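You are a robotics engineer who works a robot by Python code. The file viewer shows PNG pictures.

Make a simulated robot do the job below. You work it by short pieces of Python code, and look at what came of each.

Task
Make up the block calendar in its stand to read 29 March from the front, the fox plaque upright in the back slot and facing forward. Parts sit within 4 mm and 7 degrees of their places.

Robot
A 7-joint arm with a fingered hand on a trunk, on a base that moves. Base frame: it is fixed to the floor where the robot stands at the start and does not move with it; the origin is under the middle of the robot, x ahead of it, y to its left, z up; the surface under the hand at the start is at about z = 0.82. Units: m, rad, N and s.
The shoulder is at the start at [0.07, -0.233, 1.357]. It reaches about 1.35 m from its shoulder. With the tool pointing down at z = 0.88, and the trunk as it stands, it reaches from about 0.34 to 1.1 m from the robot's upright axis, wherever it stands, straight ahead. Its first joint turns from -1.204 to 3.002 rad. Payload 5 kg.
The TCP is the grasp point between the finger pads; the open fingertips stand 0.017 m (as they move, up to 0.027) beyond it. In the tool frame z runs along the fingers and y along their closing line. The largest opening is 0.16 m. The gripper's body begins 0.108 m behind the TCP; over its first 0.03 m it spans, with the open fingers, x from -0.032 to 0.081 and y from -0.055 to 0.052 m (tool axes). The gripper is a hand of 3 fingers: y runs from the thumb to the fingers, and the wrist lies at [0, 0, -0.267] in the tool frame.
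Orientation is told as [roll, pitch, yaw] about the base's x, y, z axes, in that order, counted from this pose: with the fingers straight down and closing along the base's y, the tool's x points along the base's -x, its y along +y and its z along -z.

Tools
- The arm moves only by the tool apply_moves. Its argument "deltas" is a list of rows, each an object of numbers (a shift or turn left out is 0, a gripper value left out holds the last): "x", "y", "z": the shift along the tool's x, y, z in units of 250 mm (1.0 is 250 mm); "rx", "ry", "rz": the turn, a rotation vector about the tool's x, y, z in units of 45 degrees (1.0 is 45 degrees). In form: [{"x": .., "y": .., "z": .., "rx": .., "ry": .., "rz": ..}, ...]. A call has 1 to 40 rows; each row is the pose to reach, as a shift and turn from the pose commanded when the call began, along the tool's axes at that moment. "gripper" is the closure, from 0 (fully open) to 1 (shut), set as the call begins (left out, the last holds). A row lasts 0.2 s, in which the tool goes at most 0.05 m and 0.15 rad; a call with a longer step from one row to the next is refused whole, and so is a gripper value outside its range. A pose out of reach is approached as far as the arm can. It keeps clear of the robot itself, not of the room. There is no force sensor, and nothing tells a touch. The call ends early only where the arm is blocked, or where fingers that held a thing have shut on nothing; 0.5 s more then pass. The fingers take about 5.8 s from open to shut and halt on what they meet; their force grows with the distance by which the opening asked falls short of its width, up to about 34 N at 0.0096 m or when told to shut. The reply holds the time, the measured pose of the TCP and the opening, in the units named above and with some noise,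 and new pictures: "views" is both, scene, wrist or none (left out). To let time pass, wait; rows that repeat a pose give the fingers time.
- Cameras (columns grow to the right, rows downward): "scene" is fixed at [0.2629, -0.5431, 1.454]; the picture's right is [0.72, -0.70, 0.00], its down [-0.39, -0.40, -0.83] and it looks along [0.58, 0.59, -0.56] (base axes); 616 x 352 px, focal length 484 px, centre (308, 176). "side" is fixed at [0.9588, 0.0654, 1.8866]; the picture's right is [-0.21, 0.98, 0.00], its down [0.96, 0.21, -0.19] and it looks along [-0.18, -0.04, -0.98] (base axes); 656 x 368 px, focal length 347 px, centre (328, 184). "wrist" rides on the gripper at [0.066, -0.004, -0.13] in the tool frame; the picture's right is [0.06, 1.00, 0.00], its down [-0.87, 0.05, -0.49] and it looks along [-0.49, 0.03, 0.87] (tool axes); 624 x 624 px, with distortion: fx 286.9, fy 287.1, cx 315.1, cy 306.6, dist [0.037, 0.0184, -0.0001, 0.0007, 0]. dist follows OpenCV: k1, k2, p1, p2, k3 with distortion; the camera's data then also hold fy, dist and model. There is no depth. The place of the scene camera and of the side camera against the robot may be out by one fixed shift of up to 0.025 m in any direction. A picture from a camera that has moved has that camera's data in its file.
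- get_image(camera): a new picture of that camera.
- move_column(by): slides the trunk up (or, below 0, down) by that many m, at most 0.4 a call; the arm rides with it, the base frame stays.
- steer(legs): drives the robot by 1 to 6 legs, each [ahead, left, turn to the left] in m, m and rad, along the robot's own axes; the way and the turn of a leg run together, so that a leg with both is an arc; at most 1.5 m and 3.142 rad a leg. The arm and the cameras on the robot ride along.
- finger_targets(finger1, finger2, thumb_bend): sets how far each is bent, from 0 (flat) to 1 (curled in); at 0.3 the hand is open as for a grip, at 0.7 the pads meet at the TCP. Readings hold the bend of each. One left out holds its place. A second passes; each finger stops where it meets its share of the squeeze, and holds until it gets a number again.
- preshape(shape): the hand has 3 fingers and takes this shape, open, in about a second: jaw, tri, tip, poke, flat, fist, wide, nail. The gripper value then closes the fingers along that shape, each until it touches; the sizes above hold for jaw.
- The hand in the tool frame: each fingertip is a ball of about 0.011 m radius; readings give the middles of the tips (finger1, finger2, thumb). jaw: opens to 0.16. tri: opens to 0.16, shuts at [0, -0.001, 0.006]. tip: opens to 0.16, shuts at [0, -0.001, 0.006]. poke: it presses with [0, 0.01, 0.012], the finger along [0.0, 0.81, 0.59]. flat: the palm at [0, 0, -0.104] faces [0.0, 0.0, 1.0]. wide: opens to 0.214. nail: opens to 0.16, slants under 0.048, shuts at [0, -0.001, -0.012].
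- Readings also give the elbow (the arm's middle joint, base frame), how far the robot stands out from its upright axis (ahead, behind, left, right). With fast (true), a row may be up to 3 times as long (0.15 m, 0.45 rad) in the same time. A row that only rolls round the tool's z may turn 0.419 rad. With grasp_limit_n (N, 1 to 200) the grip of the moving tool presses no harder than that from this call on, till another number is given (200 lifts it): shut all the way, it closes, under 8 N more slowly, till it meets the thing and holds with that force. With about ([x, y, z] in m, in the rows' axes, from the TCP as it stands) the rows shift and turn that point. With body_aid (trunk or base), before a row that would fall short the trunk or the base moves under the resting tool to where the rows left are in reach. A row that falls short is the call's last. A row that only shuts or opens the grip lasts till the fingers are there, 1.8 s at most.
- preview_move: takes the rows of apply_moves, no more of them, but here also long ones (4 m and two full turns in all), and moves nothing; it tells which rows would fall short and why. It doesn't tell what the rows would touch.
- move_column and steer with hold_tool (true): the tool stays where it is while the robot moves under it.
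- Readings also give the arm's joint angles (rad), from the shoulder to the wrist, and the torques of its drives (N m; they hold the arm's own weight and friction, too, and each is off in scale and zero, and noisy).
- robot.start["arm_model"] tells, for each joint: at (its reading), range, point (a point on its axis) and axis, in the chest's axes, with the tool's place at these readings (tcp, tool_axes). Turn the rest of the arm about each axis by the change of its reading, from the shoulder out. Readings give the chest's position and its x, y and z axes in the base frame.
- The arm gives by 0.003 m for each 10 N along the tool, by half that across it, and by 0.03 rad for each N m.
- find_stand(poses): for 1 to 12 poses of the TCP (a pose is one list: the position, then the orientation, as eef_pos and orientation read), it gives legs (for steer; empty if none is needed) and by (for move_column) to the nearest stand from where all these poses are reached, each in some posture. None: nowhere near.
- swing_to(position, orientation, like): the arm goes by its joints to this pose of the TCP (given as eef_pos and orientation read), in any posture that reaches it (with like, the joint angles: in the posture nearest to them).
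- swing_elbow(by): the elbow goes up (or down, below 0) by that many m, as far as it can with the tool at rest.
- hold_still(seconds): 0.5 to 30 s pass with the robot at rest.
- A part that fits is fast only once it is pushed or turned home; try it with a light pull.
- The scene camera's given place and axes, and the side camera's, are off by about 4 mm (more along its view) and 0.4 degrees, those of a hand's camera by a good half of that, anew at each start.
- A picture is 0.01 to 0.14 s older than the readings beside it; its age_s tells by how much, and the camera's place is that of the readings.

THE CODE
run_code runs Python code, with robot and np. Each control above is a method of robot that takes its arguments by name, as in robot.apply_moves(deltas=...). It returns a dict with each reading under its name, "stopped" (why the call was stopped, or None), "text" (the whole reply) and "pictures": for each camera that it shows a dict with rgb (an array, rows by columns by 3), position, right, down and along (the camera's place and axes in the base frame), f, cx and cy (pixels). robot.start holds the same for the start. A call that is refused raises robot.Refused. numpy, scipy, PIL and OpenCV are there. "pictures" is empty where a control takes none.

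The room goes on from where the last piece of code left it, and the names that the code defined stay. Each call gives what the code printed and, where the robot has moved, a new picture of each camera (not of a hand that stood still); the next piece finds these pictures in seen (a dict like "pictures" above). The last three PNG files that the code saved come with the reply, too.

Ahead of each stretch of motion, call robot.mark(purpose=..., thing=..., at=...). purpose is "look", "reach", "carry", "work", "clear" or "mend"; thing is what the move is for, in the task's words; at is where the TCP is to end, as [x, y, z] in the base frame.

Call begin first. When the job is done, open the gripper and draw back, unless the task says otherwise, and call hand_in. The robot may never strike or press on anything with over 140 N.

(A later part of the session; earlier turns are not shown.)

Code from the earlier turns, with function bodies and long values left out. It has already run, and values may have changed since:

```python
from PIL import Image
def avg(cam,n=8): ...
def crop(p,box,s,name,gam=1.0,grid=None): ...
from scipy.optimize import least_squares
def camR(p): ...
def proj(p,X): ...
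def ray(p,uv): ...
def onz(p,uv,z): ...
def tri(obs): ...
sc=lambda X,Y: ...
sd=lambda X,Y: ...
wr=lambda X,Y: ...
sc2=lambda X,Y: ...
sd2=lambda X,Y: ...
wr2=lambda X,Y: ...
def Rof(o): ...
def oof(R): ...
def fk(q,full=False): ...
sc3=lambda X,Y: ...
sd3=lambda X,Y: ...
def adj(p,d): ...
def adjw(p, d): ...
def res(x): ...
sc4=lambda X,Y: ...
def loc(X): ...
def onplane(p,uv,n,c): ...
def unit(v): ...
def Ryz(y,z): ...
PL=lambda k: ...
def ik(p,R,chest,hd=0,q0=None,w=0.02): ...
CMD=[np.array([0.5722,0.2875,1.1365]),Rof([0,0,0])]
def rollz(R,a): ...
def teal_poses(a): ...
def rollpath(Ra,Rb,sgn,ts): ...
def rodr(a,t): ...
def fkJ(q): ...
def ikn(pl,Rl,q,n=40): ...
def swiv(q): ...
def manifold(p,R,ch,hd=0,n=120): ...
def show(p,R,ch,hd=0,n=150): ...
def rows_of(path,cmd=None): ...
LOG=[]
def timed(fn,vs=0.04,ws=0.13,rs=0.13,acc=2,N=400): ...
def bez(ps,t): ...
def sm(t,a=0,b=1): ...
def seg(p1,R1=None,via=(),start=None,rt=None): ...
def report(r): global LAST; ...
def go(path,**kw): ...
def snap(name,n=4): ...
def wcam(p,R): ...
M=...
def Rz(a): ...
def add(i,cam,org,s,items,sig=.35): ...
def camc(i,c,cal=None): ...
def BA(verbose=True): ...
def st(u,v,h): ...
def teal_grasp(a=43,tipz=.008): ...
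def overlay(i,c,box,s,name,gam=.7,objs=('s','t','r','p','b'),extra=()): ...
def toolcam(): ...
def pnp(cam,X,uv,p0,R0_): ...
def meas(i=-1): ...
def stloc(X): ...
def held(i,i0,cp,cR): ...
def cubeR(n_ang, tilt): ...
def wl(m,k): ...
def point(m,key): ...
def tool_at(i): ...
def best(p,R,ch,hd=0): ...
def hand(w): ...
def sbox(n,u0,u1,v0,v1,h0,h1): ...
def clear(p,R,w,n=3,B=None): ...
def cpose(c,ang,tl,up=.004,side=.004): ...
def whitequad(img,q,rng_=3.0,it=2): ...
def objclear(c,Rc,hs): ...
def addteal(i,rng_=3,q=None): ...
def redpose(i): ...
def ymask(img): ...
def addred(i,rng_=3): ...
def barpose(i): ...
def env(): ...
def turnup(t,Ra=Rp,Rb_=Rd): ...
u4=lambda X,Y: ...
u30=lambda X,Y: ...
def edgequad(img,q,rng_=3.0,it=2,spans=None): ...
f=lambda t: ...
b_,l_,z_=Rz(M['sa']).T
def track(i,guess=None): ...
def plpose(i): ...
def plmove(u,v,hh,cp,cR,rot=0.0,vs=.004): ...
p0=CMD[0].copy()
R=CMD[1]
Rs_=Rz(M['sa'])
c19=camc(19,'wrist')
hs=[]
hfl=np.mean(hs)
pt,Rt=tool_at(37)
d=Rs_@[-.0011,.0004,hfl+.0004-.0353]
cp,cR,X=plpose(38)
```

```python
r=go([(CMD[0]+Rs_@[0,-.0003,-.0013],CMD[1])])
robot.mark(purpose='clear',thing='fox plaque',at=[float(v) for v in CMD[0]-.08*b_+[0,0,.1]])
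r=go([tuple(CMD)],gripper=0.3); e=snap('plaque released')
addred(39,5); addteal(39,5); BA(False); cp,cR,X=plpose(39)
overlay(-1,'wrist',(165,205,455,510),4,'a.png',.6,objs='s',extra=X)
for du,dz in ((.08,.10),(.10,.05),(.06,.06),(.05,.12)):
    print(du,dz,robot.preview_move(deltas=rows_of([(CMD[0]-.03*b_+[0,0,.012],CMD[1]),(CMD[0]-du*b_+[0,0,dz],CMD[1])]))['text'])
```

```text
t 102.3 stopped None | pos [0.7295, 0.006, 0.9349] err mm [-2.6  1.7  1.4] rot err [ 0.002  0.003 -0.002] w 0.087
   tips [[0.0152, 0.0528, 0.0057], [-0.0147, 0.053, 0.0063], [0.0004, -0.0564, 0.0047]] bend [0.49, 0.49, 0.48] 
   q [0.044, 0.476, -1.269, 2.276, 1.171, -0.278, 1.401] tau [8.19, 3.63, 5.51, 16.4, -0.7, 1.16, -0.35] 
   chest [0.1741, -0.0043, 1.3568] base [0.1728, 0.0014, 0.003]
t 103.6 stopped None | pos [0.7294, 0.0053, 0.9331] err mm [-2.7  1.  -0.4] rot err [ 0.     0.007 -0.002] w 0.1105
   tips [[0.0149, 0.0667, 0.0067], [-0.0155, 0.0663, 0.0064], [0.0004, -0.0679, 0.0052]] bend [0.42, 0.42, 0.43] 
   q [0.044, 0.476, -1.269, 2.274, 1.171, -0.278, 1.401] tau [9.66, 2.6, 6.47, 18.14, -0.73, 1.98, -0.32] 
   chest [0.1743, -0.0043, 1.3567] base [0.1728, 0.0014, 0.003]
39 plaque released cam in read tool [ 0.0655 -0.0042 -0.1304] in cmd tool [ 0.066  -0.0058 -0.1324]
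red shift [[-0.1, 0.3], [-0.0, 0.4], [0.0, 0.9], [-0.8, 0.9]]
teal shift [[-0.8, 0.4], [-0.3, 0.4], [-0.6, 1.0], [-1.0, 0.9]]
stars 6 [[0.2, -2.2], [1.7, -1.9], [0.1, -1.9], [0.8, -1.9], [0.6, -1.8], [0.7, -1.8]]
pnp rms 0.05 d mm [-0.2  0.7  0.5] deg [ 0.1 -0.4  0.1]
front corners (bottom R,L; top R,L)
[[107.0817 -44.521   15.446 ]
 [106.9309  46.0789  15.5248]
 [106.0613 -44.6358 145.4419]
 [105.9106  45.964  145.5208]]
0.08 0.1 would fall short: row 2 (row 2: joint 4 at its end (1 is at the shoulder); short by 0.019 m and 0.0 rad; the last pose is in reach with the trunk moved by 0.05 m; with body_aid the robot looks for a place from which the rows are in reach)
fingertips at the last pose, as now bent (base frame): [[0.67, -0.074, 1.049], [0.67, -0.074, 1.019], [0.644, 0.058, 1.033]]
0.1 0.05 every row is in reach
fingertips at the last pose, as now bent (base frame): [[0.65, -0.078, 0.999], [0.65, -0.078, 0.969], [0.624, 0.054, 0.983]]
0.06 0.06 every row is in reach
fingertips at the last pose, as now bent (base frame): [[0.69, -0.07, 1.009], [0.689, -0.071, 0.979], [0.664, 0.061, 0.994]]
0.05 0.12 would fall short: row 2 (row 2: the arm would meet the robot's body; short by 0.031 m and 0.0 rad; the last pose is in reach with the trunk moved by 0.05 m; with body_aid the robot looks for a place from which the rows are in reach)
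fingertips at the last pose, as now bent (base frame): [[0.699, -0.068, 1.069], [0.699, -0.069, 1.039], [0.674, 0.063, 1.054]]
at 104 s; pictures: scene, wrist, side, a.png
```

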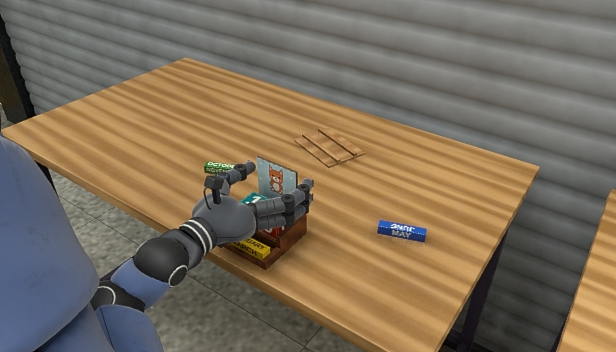

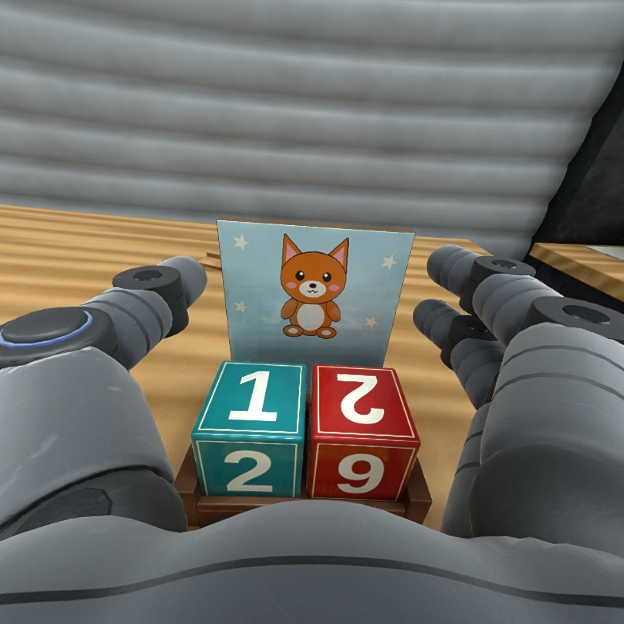

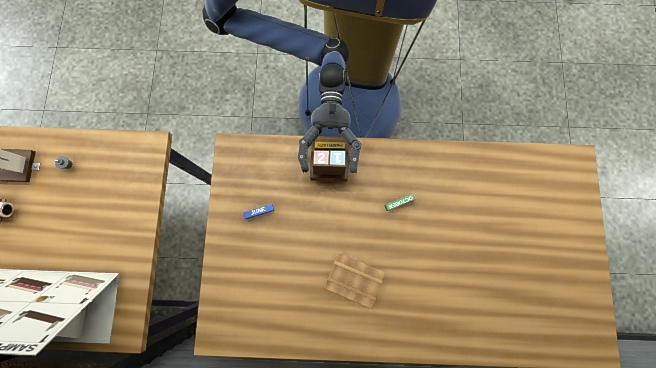

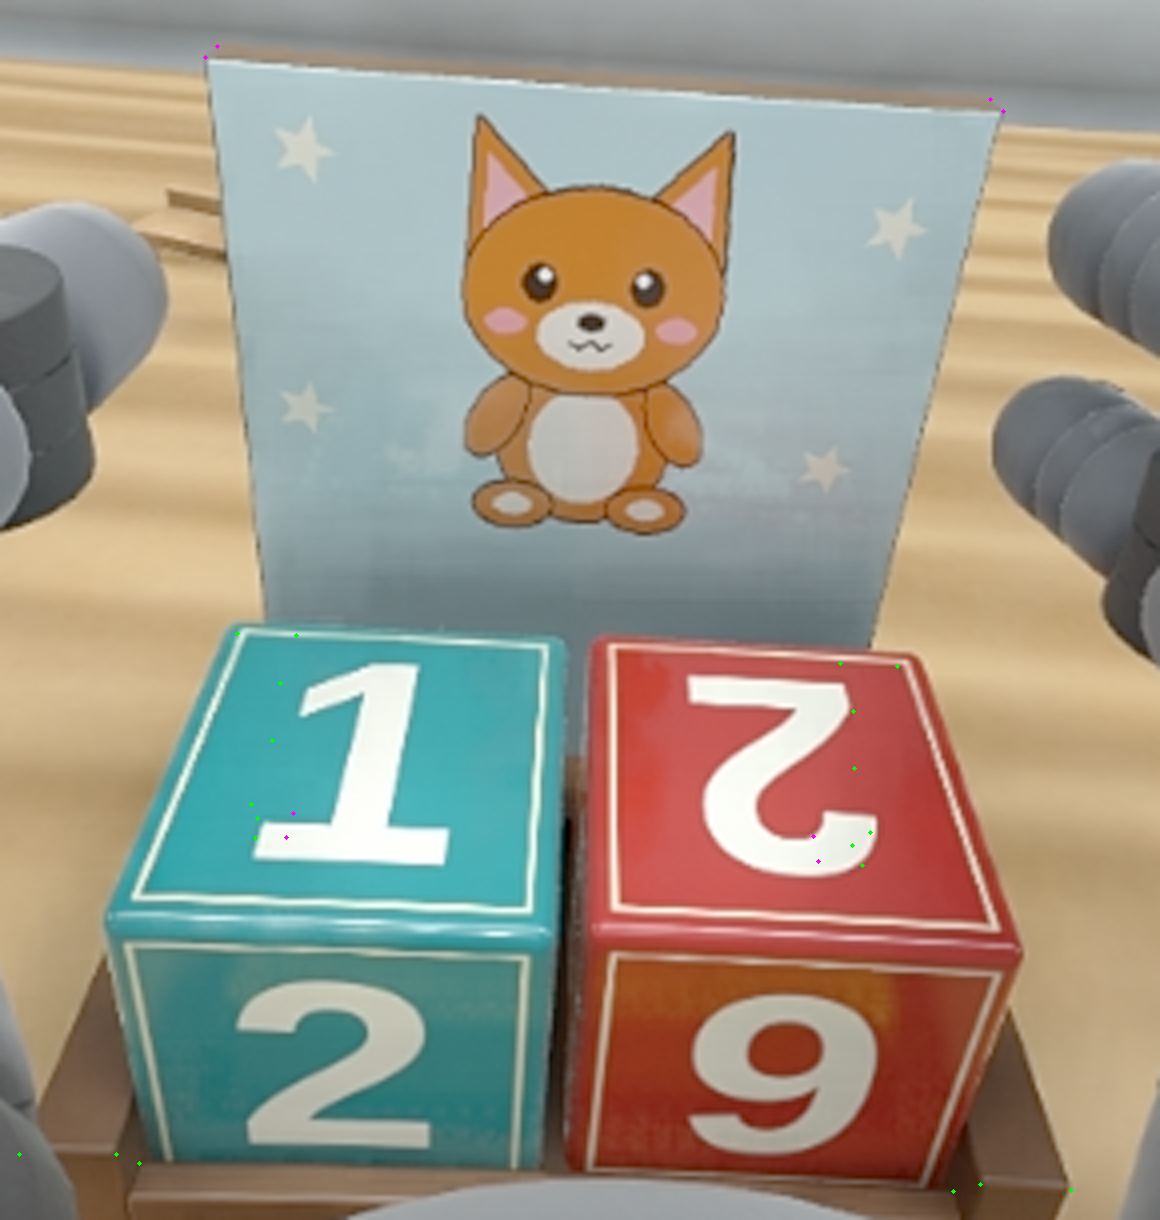

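```python
pe=CMD[0]-.05*b_+[0,0,.03]
robot.mark(purpose='clear',thing='block calendar',at=[float(v) for v in pe-[.17,0,0]])
r=go(timed(seg(pe),vs=.012,acc=2),gripper=0.0)
r=robot.steer(legs=[[-.17,0,0]]); CMD[0]=CMD[0]-[.17,0,0]; report(r)
e=snap('final',6)
overlay(-1,'scene',(200,145,330,280),9,'a.png',.75,objs='s')
crop(e['wrist'],(190,190,390,400),5,'b.png',.7)
d=np.abs(e['side']['rgb']/e['side']['rgb'].mean()-LOG[0]['side']['rgb']/LOG[0]['side']['rgb'].mean()).sum(2)*200
Image.fromarray(np.clip(d,0,255).astype(np.uint8)).resize((1312,736)).save('c.png')
```

```text
t 105.4 stopped None | pos [0.6821, -0.0071, 0.9649] err mm [-0.8 -2.4  1.4] rot err [ 0.001  0.006 -0.   ] w 0.16
   tips [[0.0146, 0.0909, 0.0072], [-0.0152, 0.0911, 0.0069], [0.0, -0.0922, 0.0049]] bend [0.3, 0.3, 0.3] 
   q [-0.023, 0.487, -1.304, 2.384, 1.21, -0.232, 1.29] tau [5.47, 3.6, 5.08, 17.83, -1.15, 2.05, -0.37] 
   chest [0.1735, -0.0052, 1.358] base [0.1729, 0.0014, 0.003]
t 107.3 stopped None | pos [0.5098, -0.0037, 0.9632] err mm [-3.1  1.  -0.3] rot err [ 0.    -0.001 -0.   ] w 0.16
   tips [[0.0146, 0.0909, 0.0072], [-0.0152, 0.0911, 0.0069], [0.0, -0.0922, 0.0049]] bend [0.3, 0.3, 0.3] 
   q [-0.024, 0.489, -1.306, 2.381, 1.208, -0.222, 1.295] tau [7.18, 3.13, 5.81, 17.34, -1.09, 1.85, -0.3] 
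   chest [0.002, -0.0033, 1.3575] base [0.0028, 0.0008, 0.006]
40 final cam in read tool [ 0.0657 -0.003  -0.1291] in cmd tool [ 0.0653 -0.0045 -0.132 ]
at 107 s; pictures: scene, wrist, side, a.png, b.png, c.png
```

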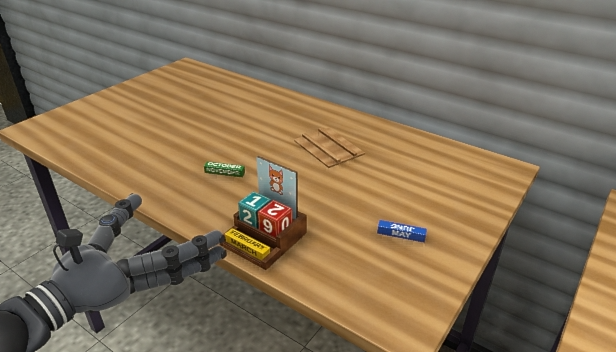

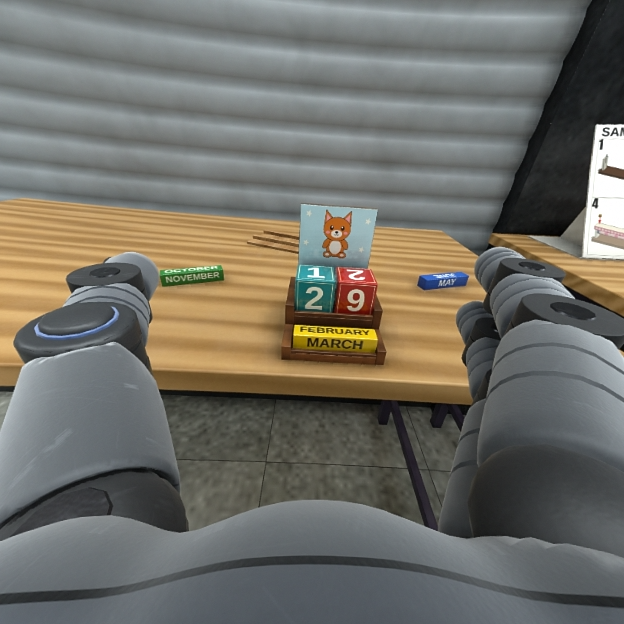

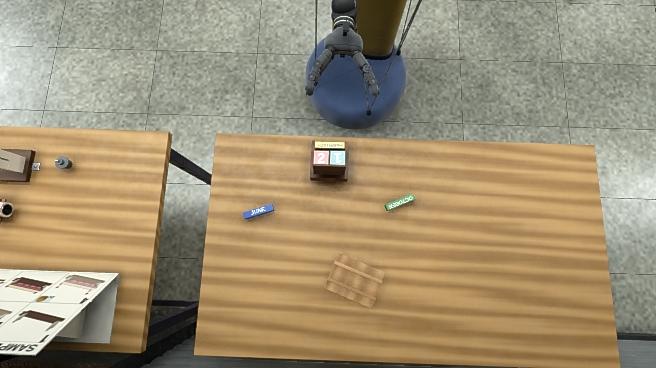

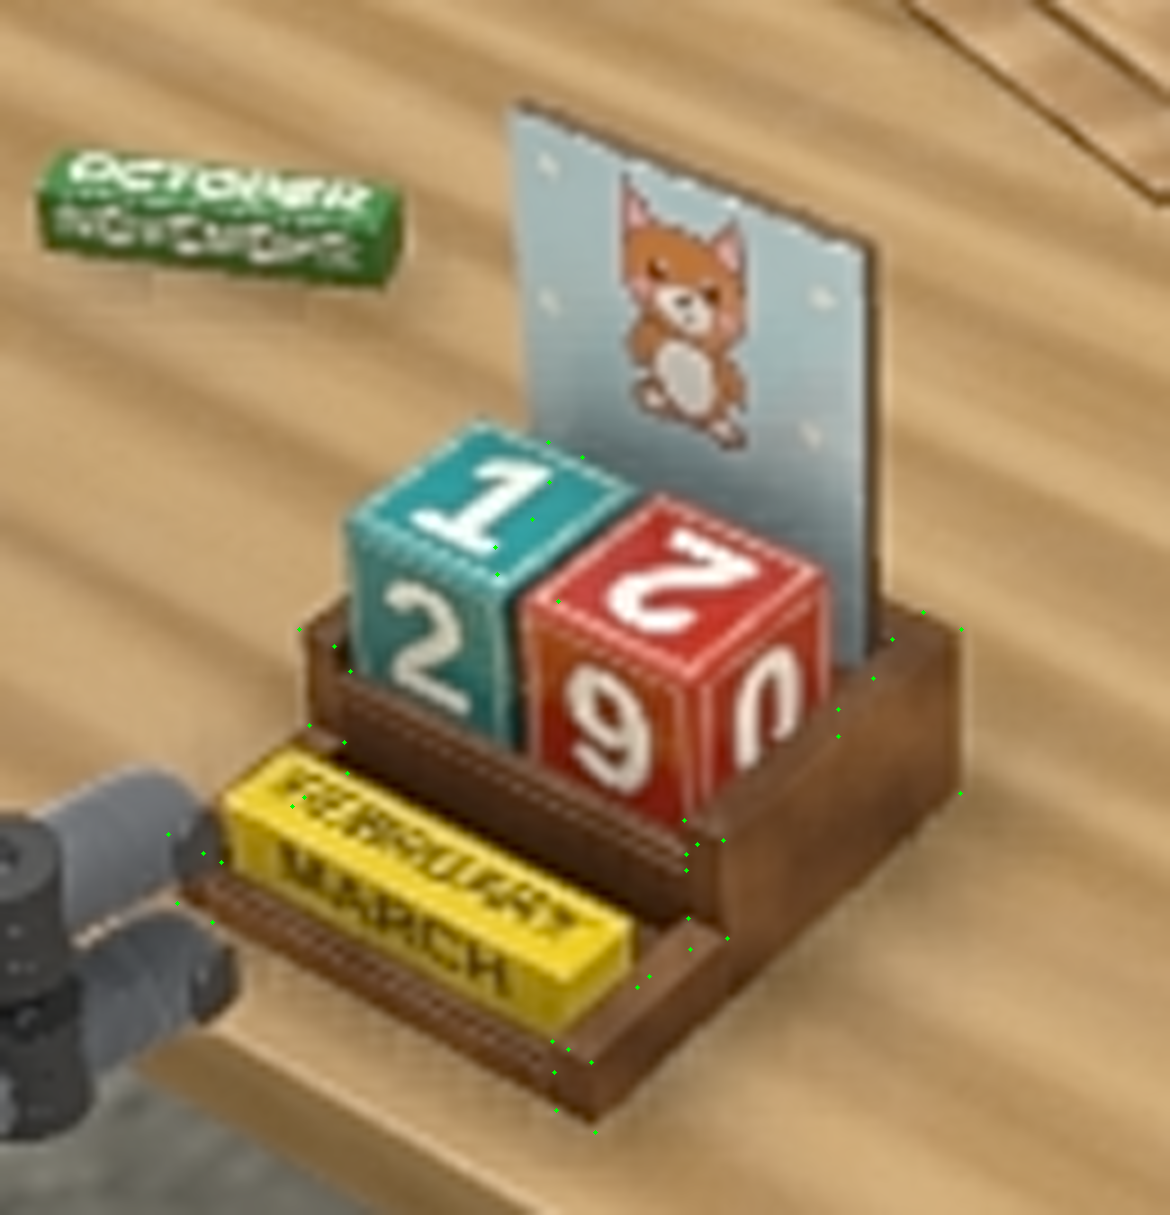

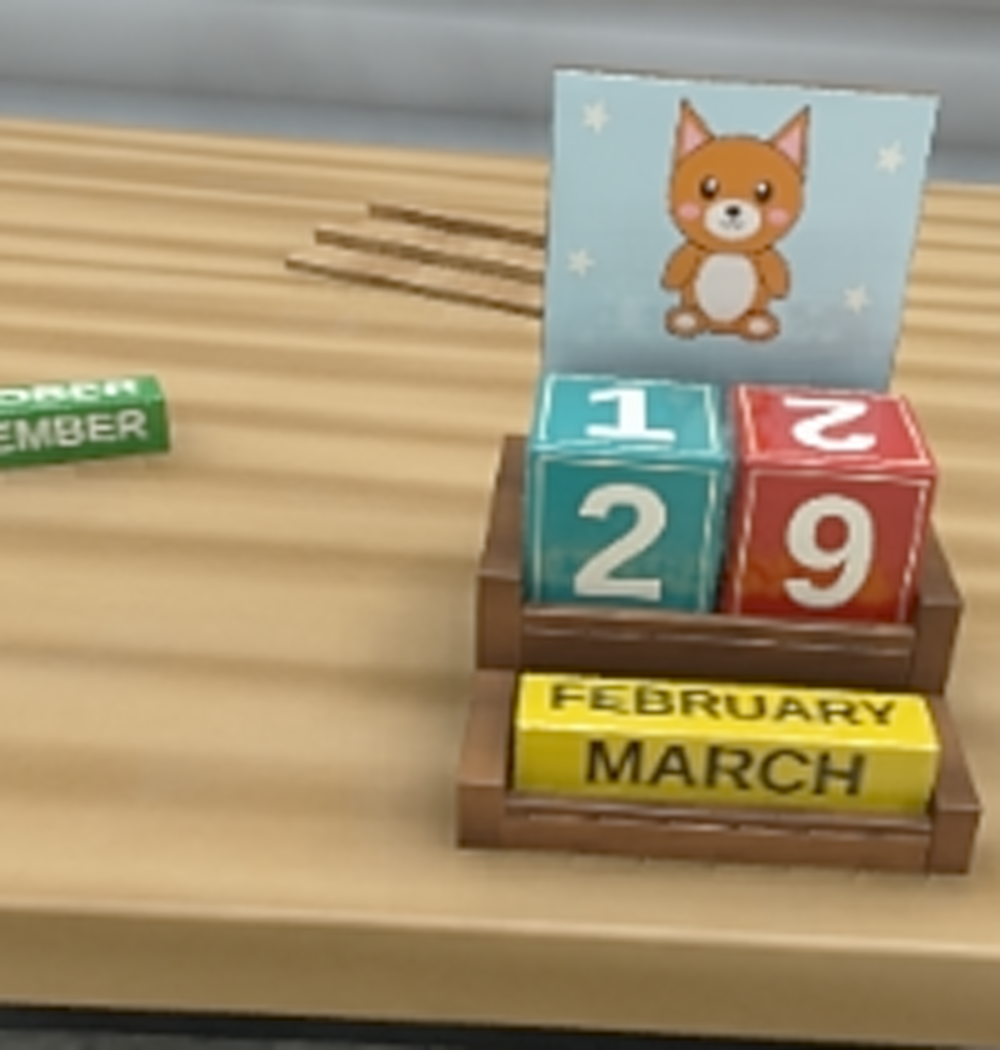

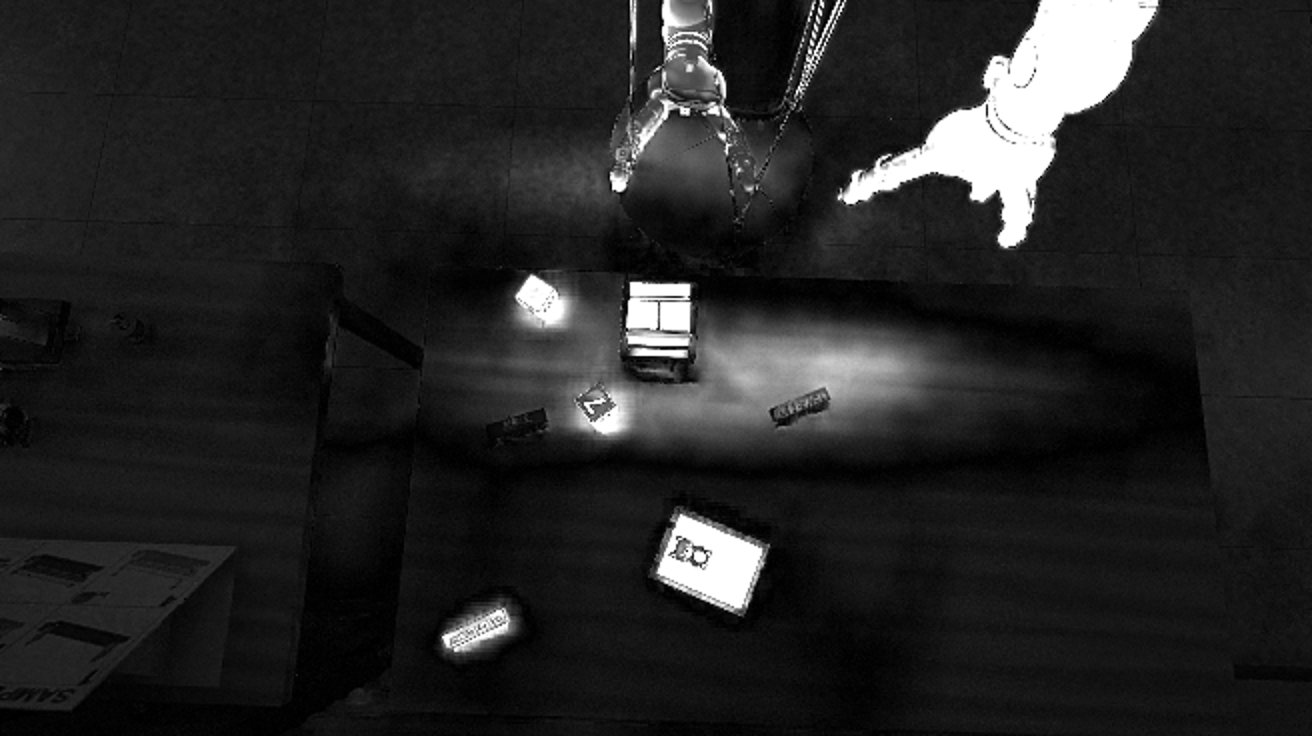

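Request:
hand_in()

```text
Handed in.
```

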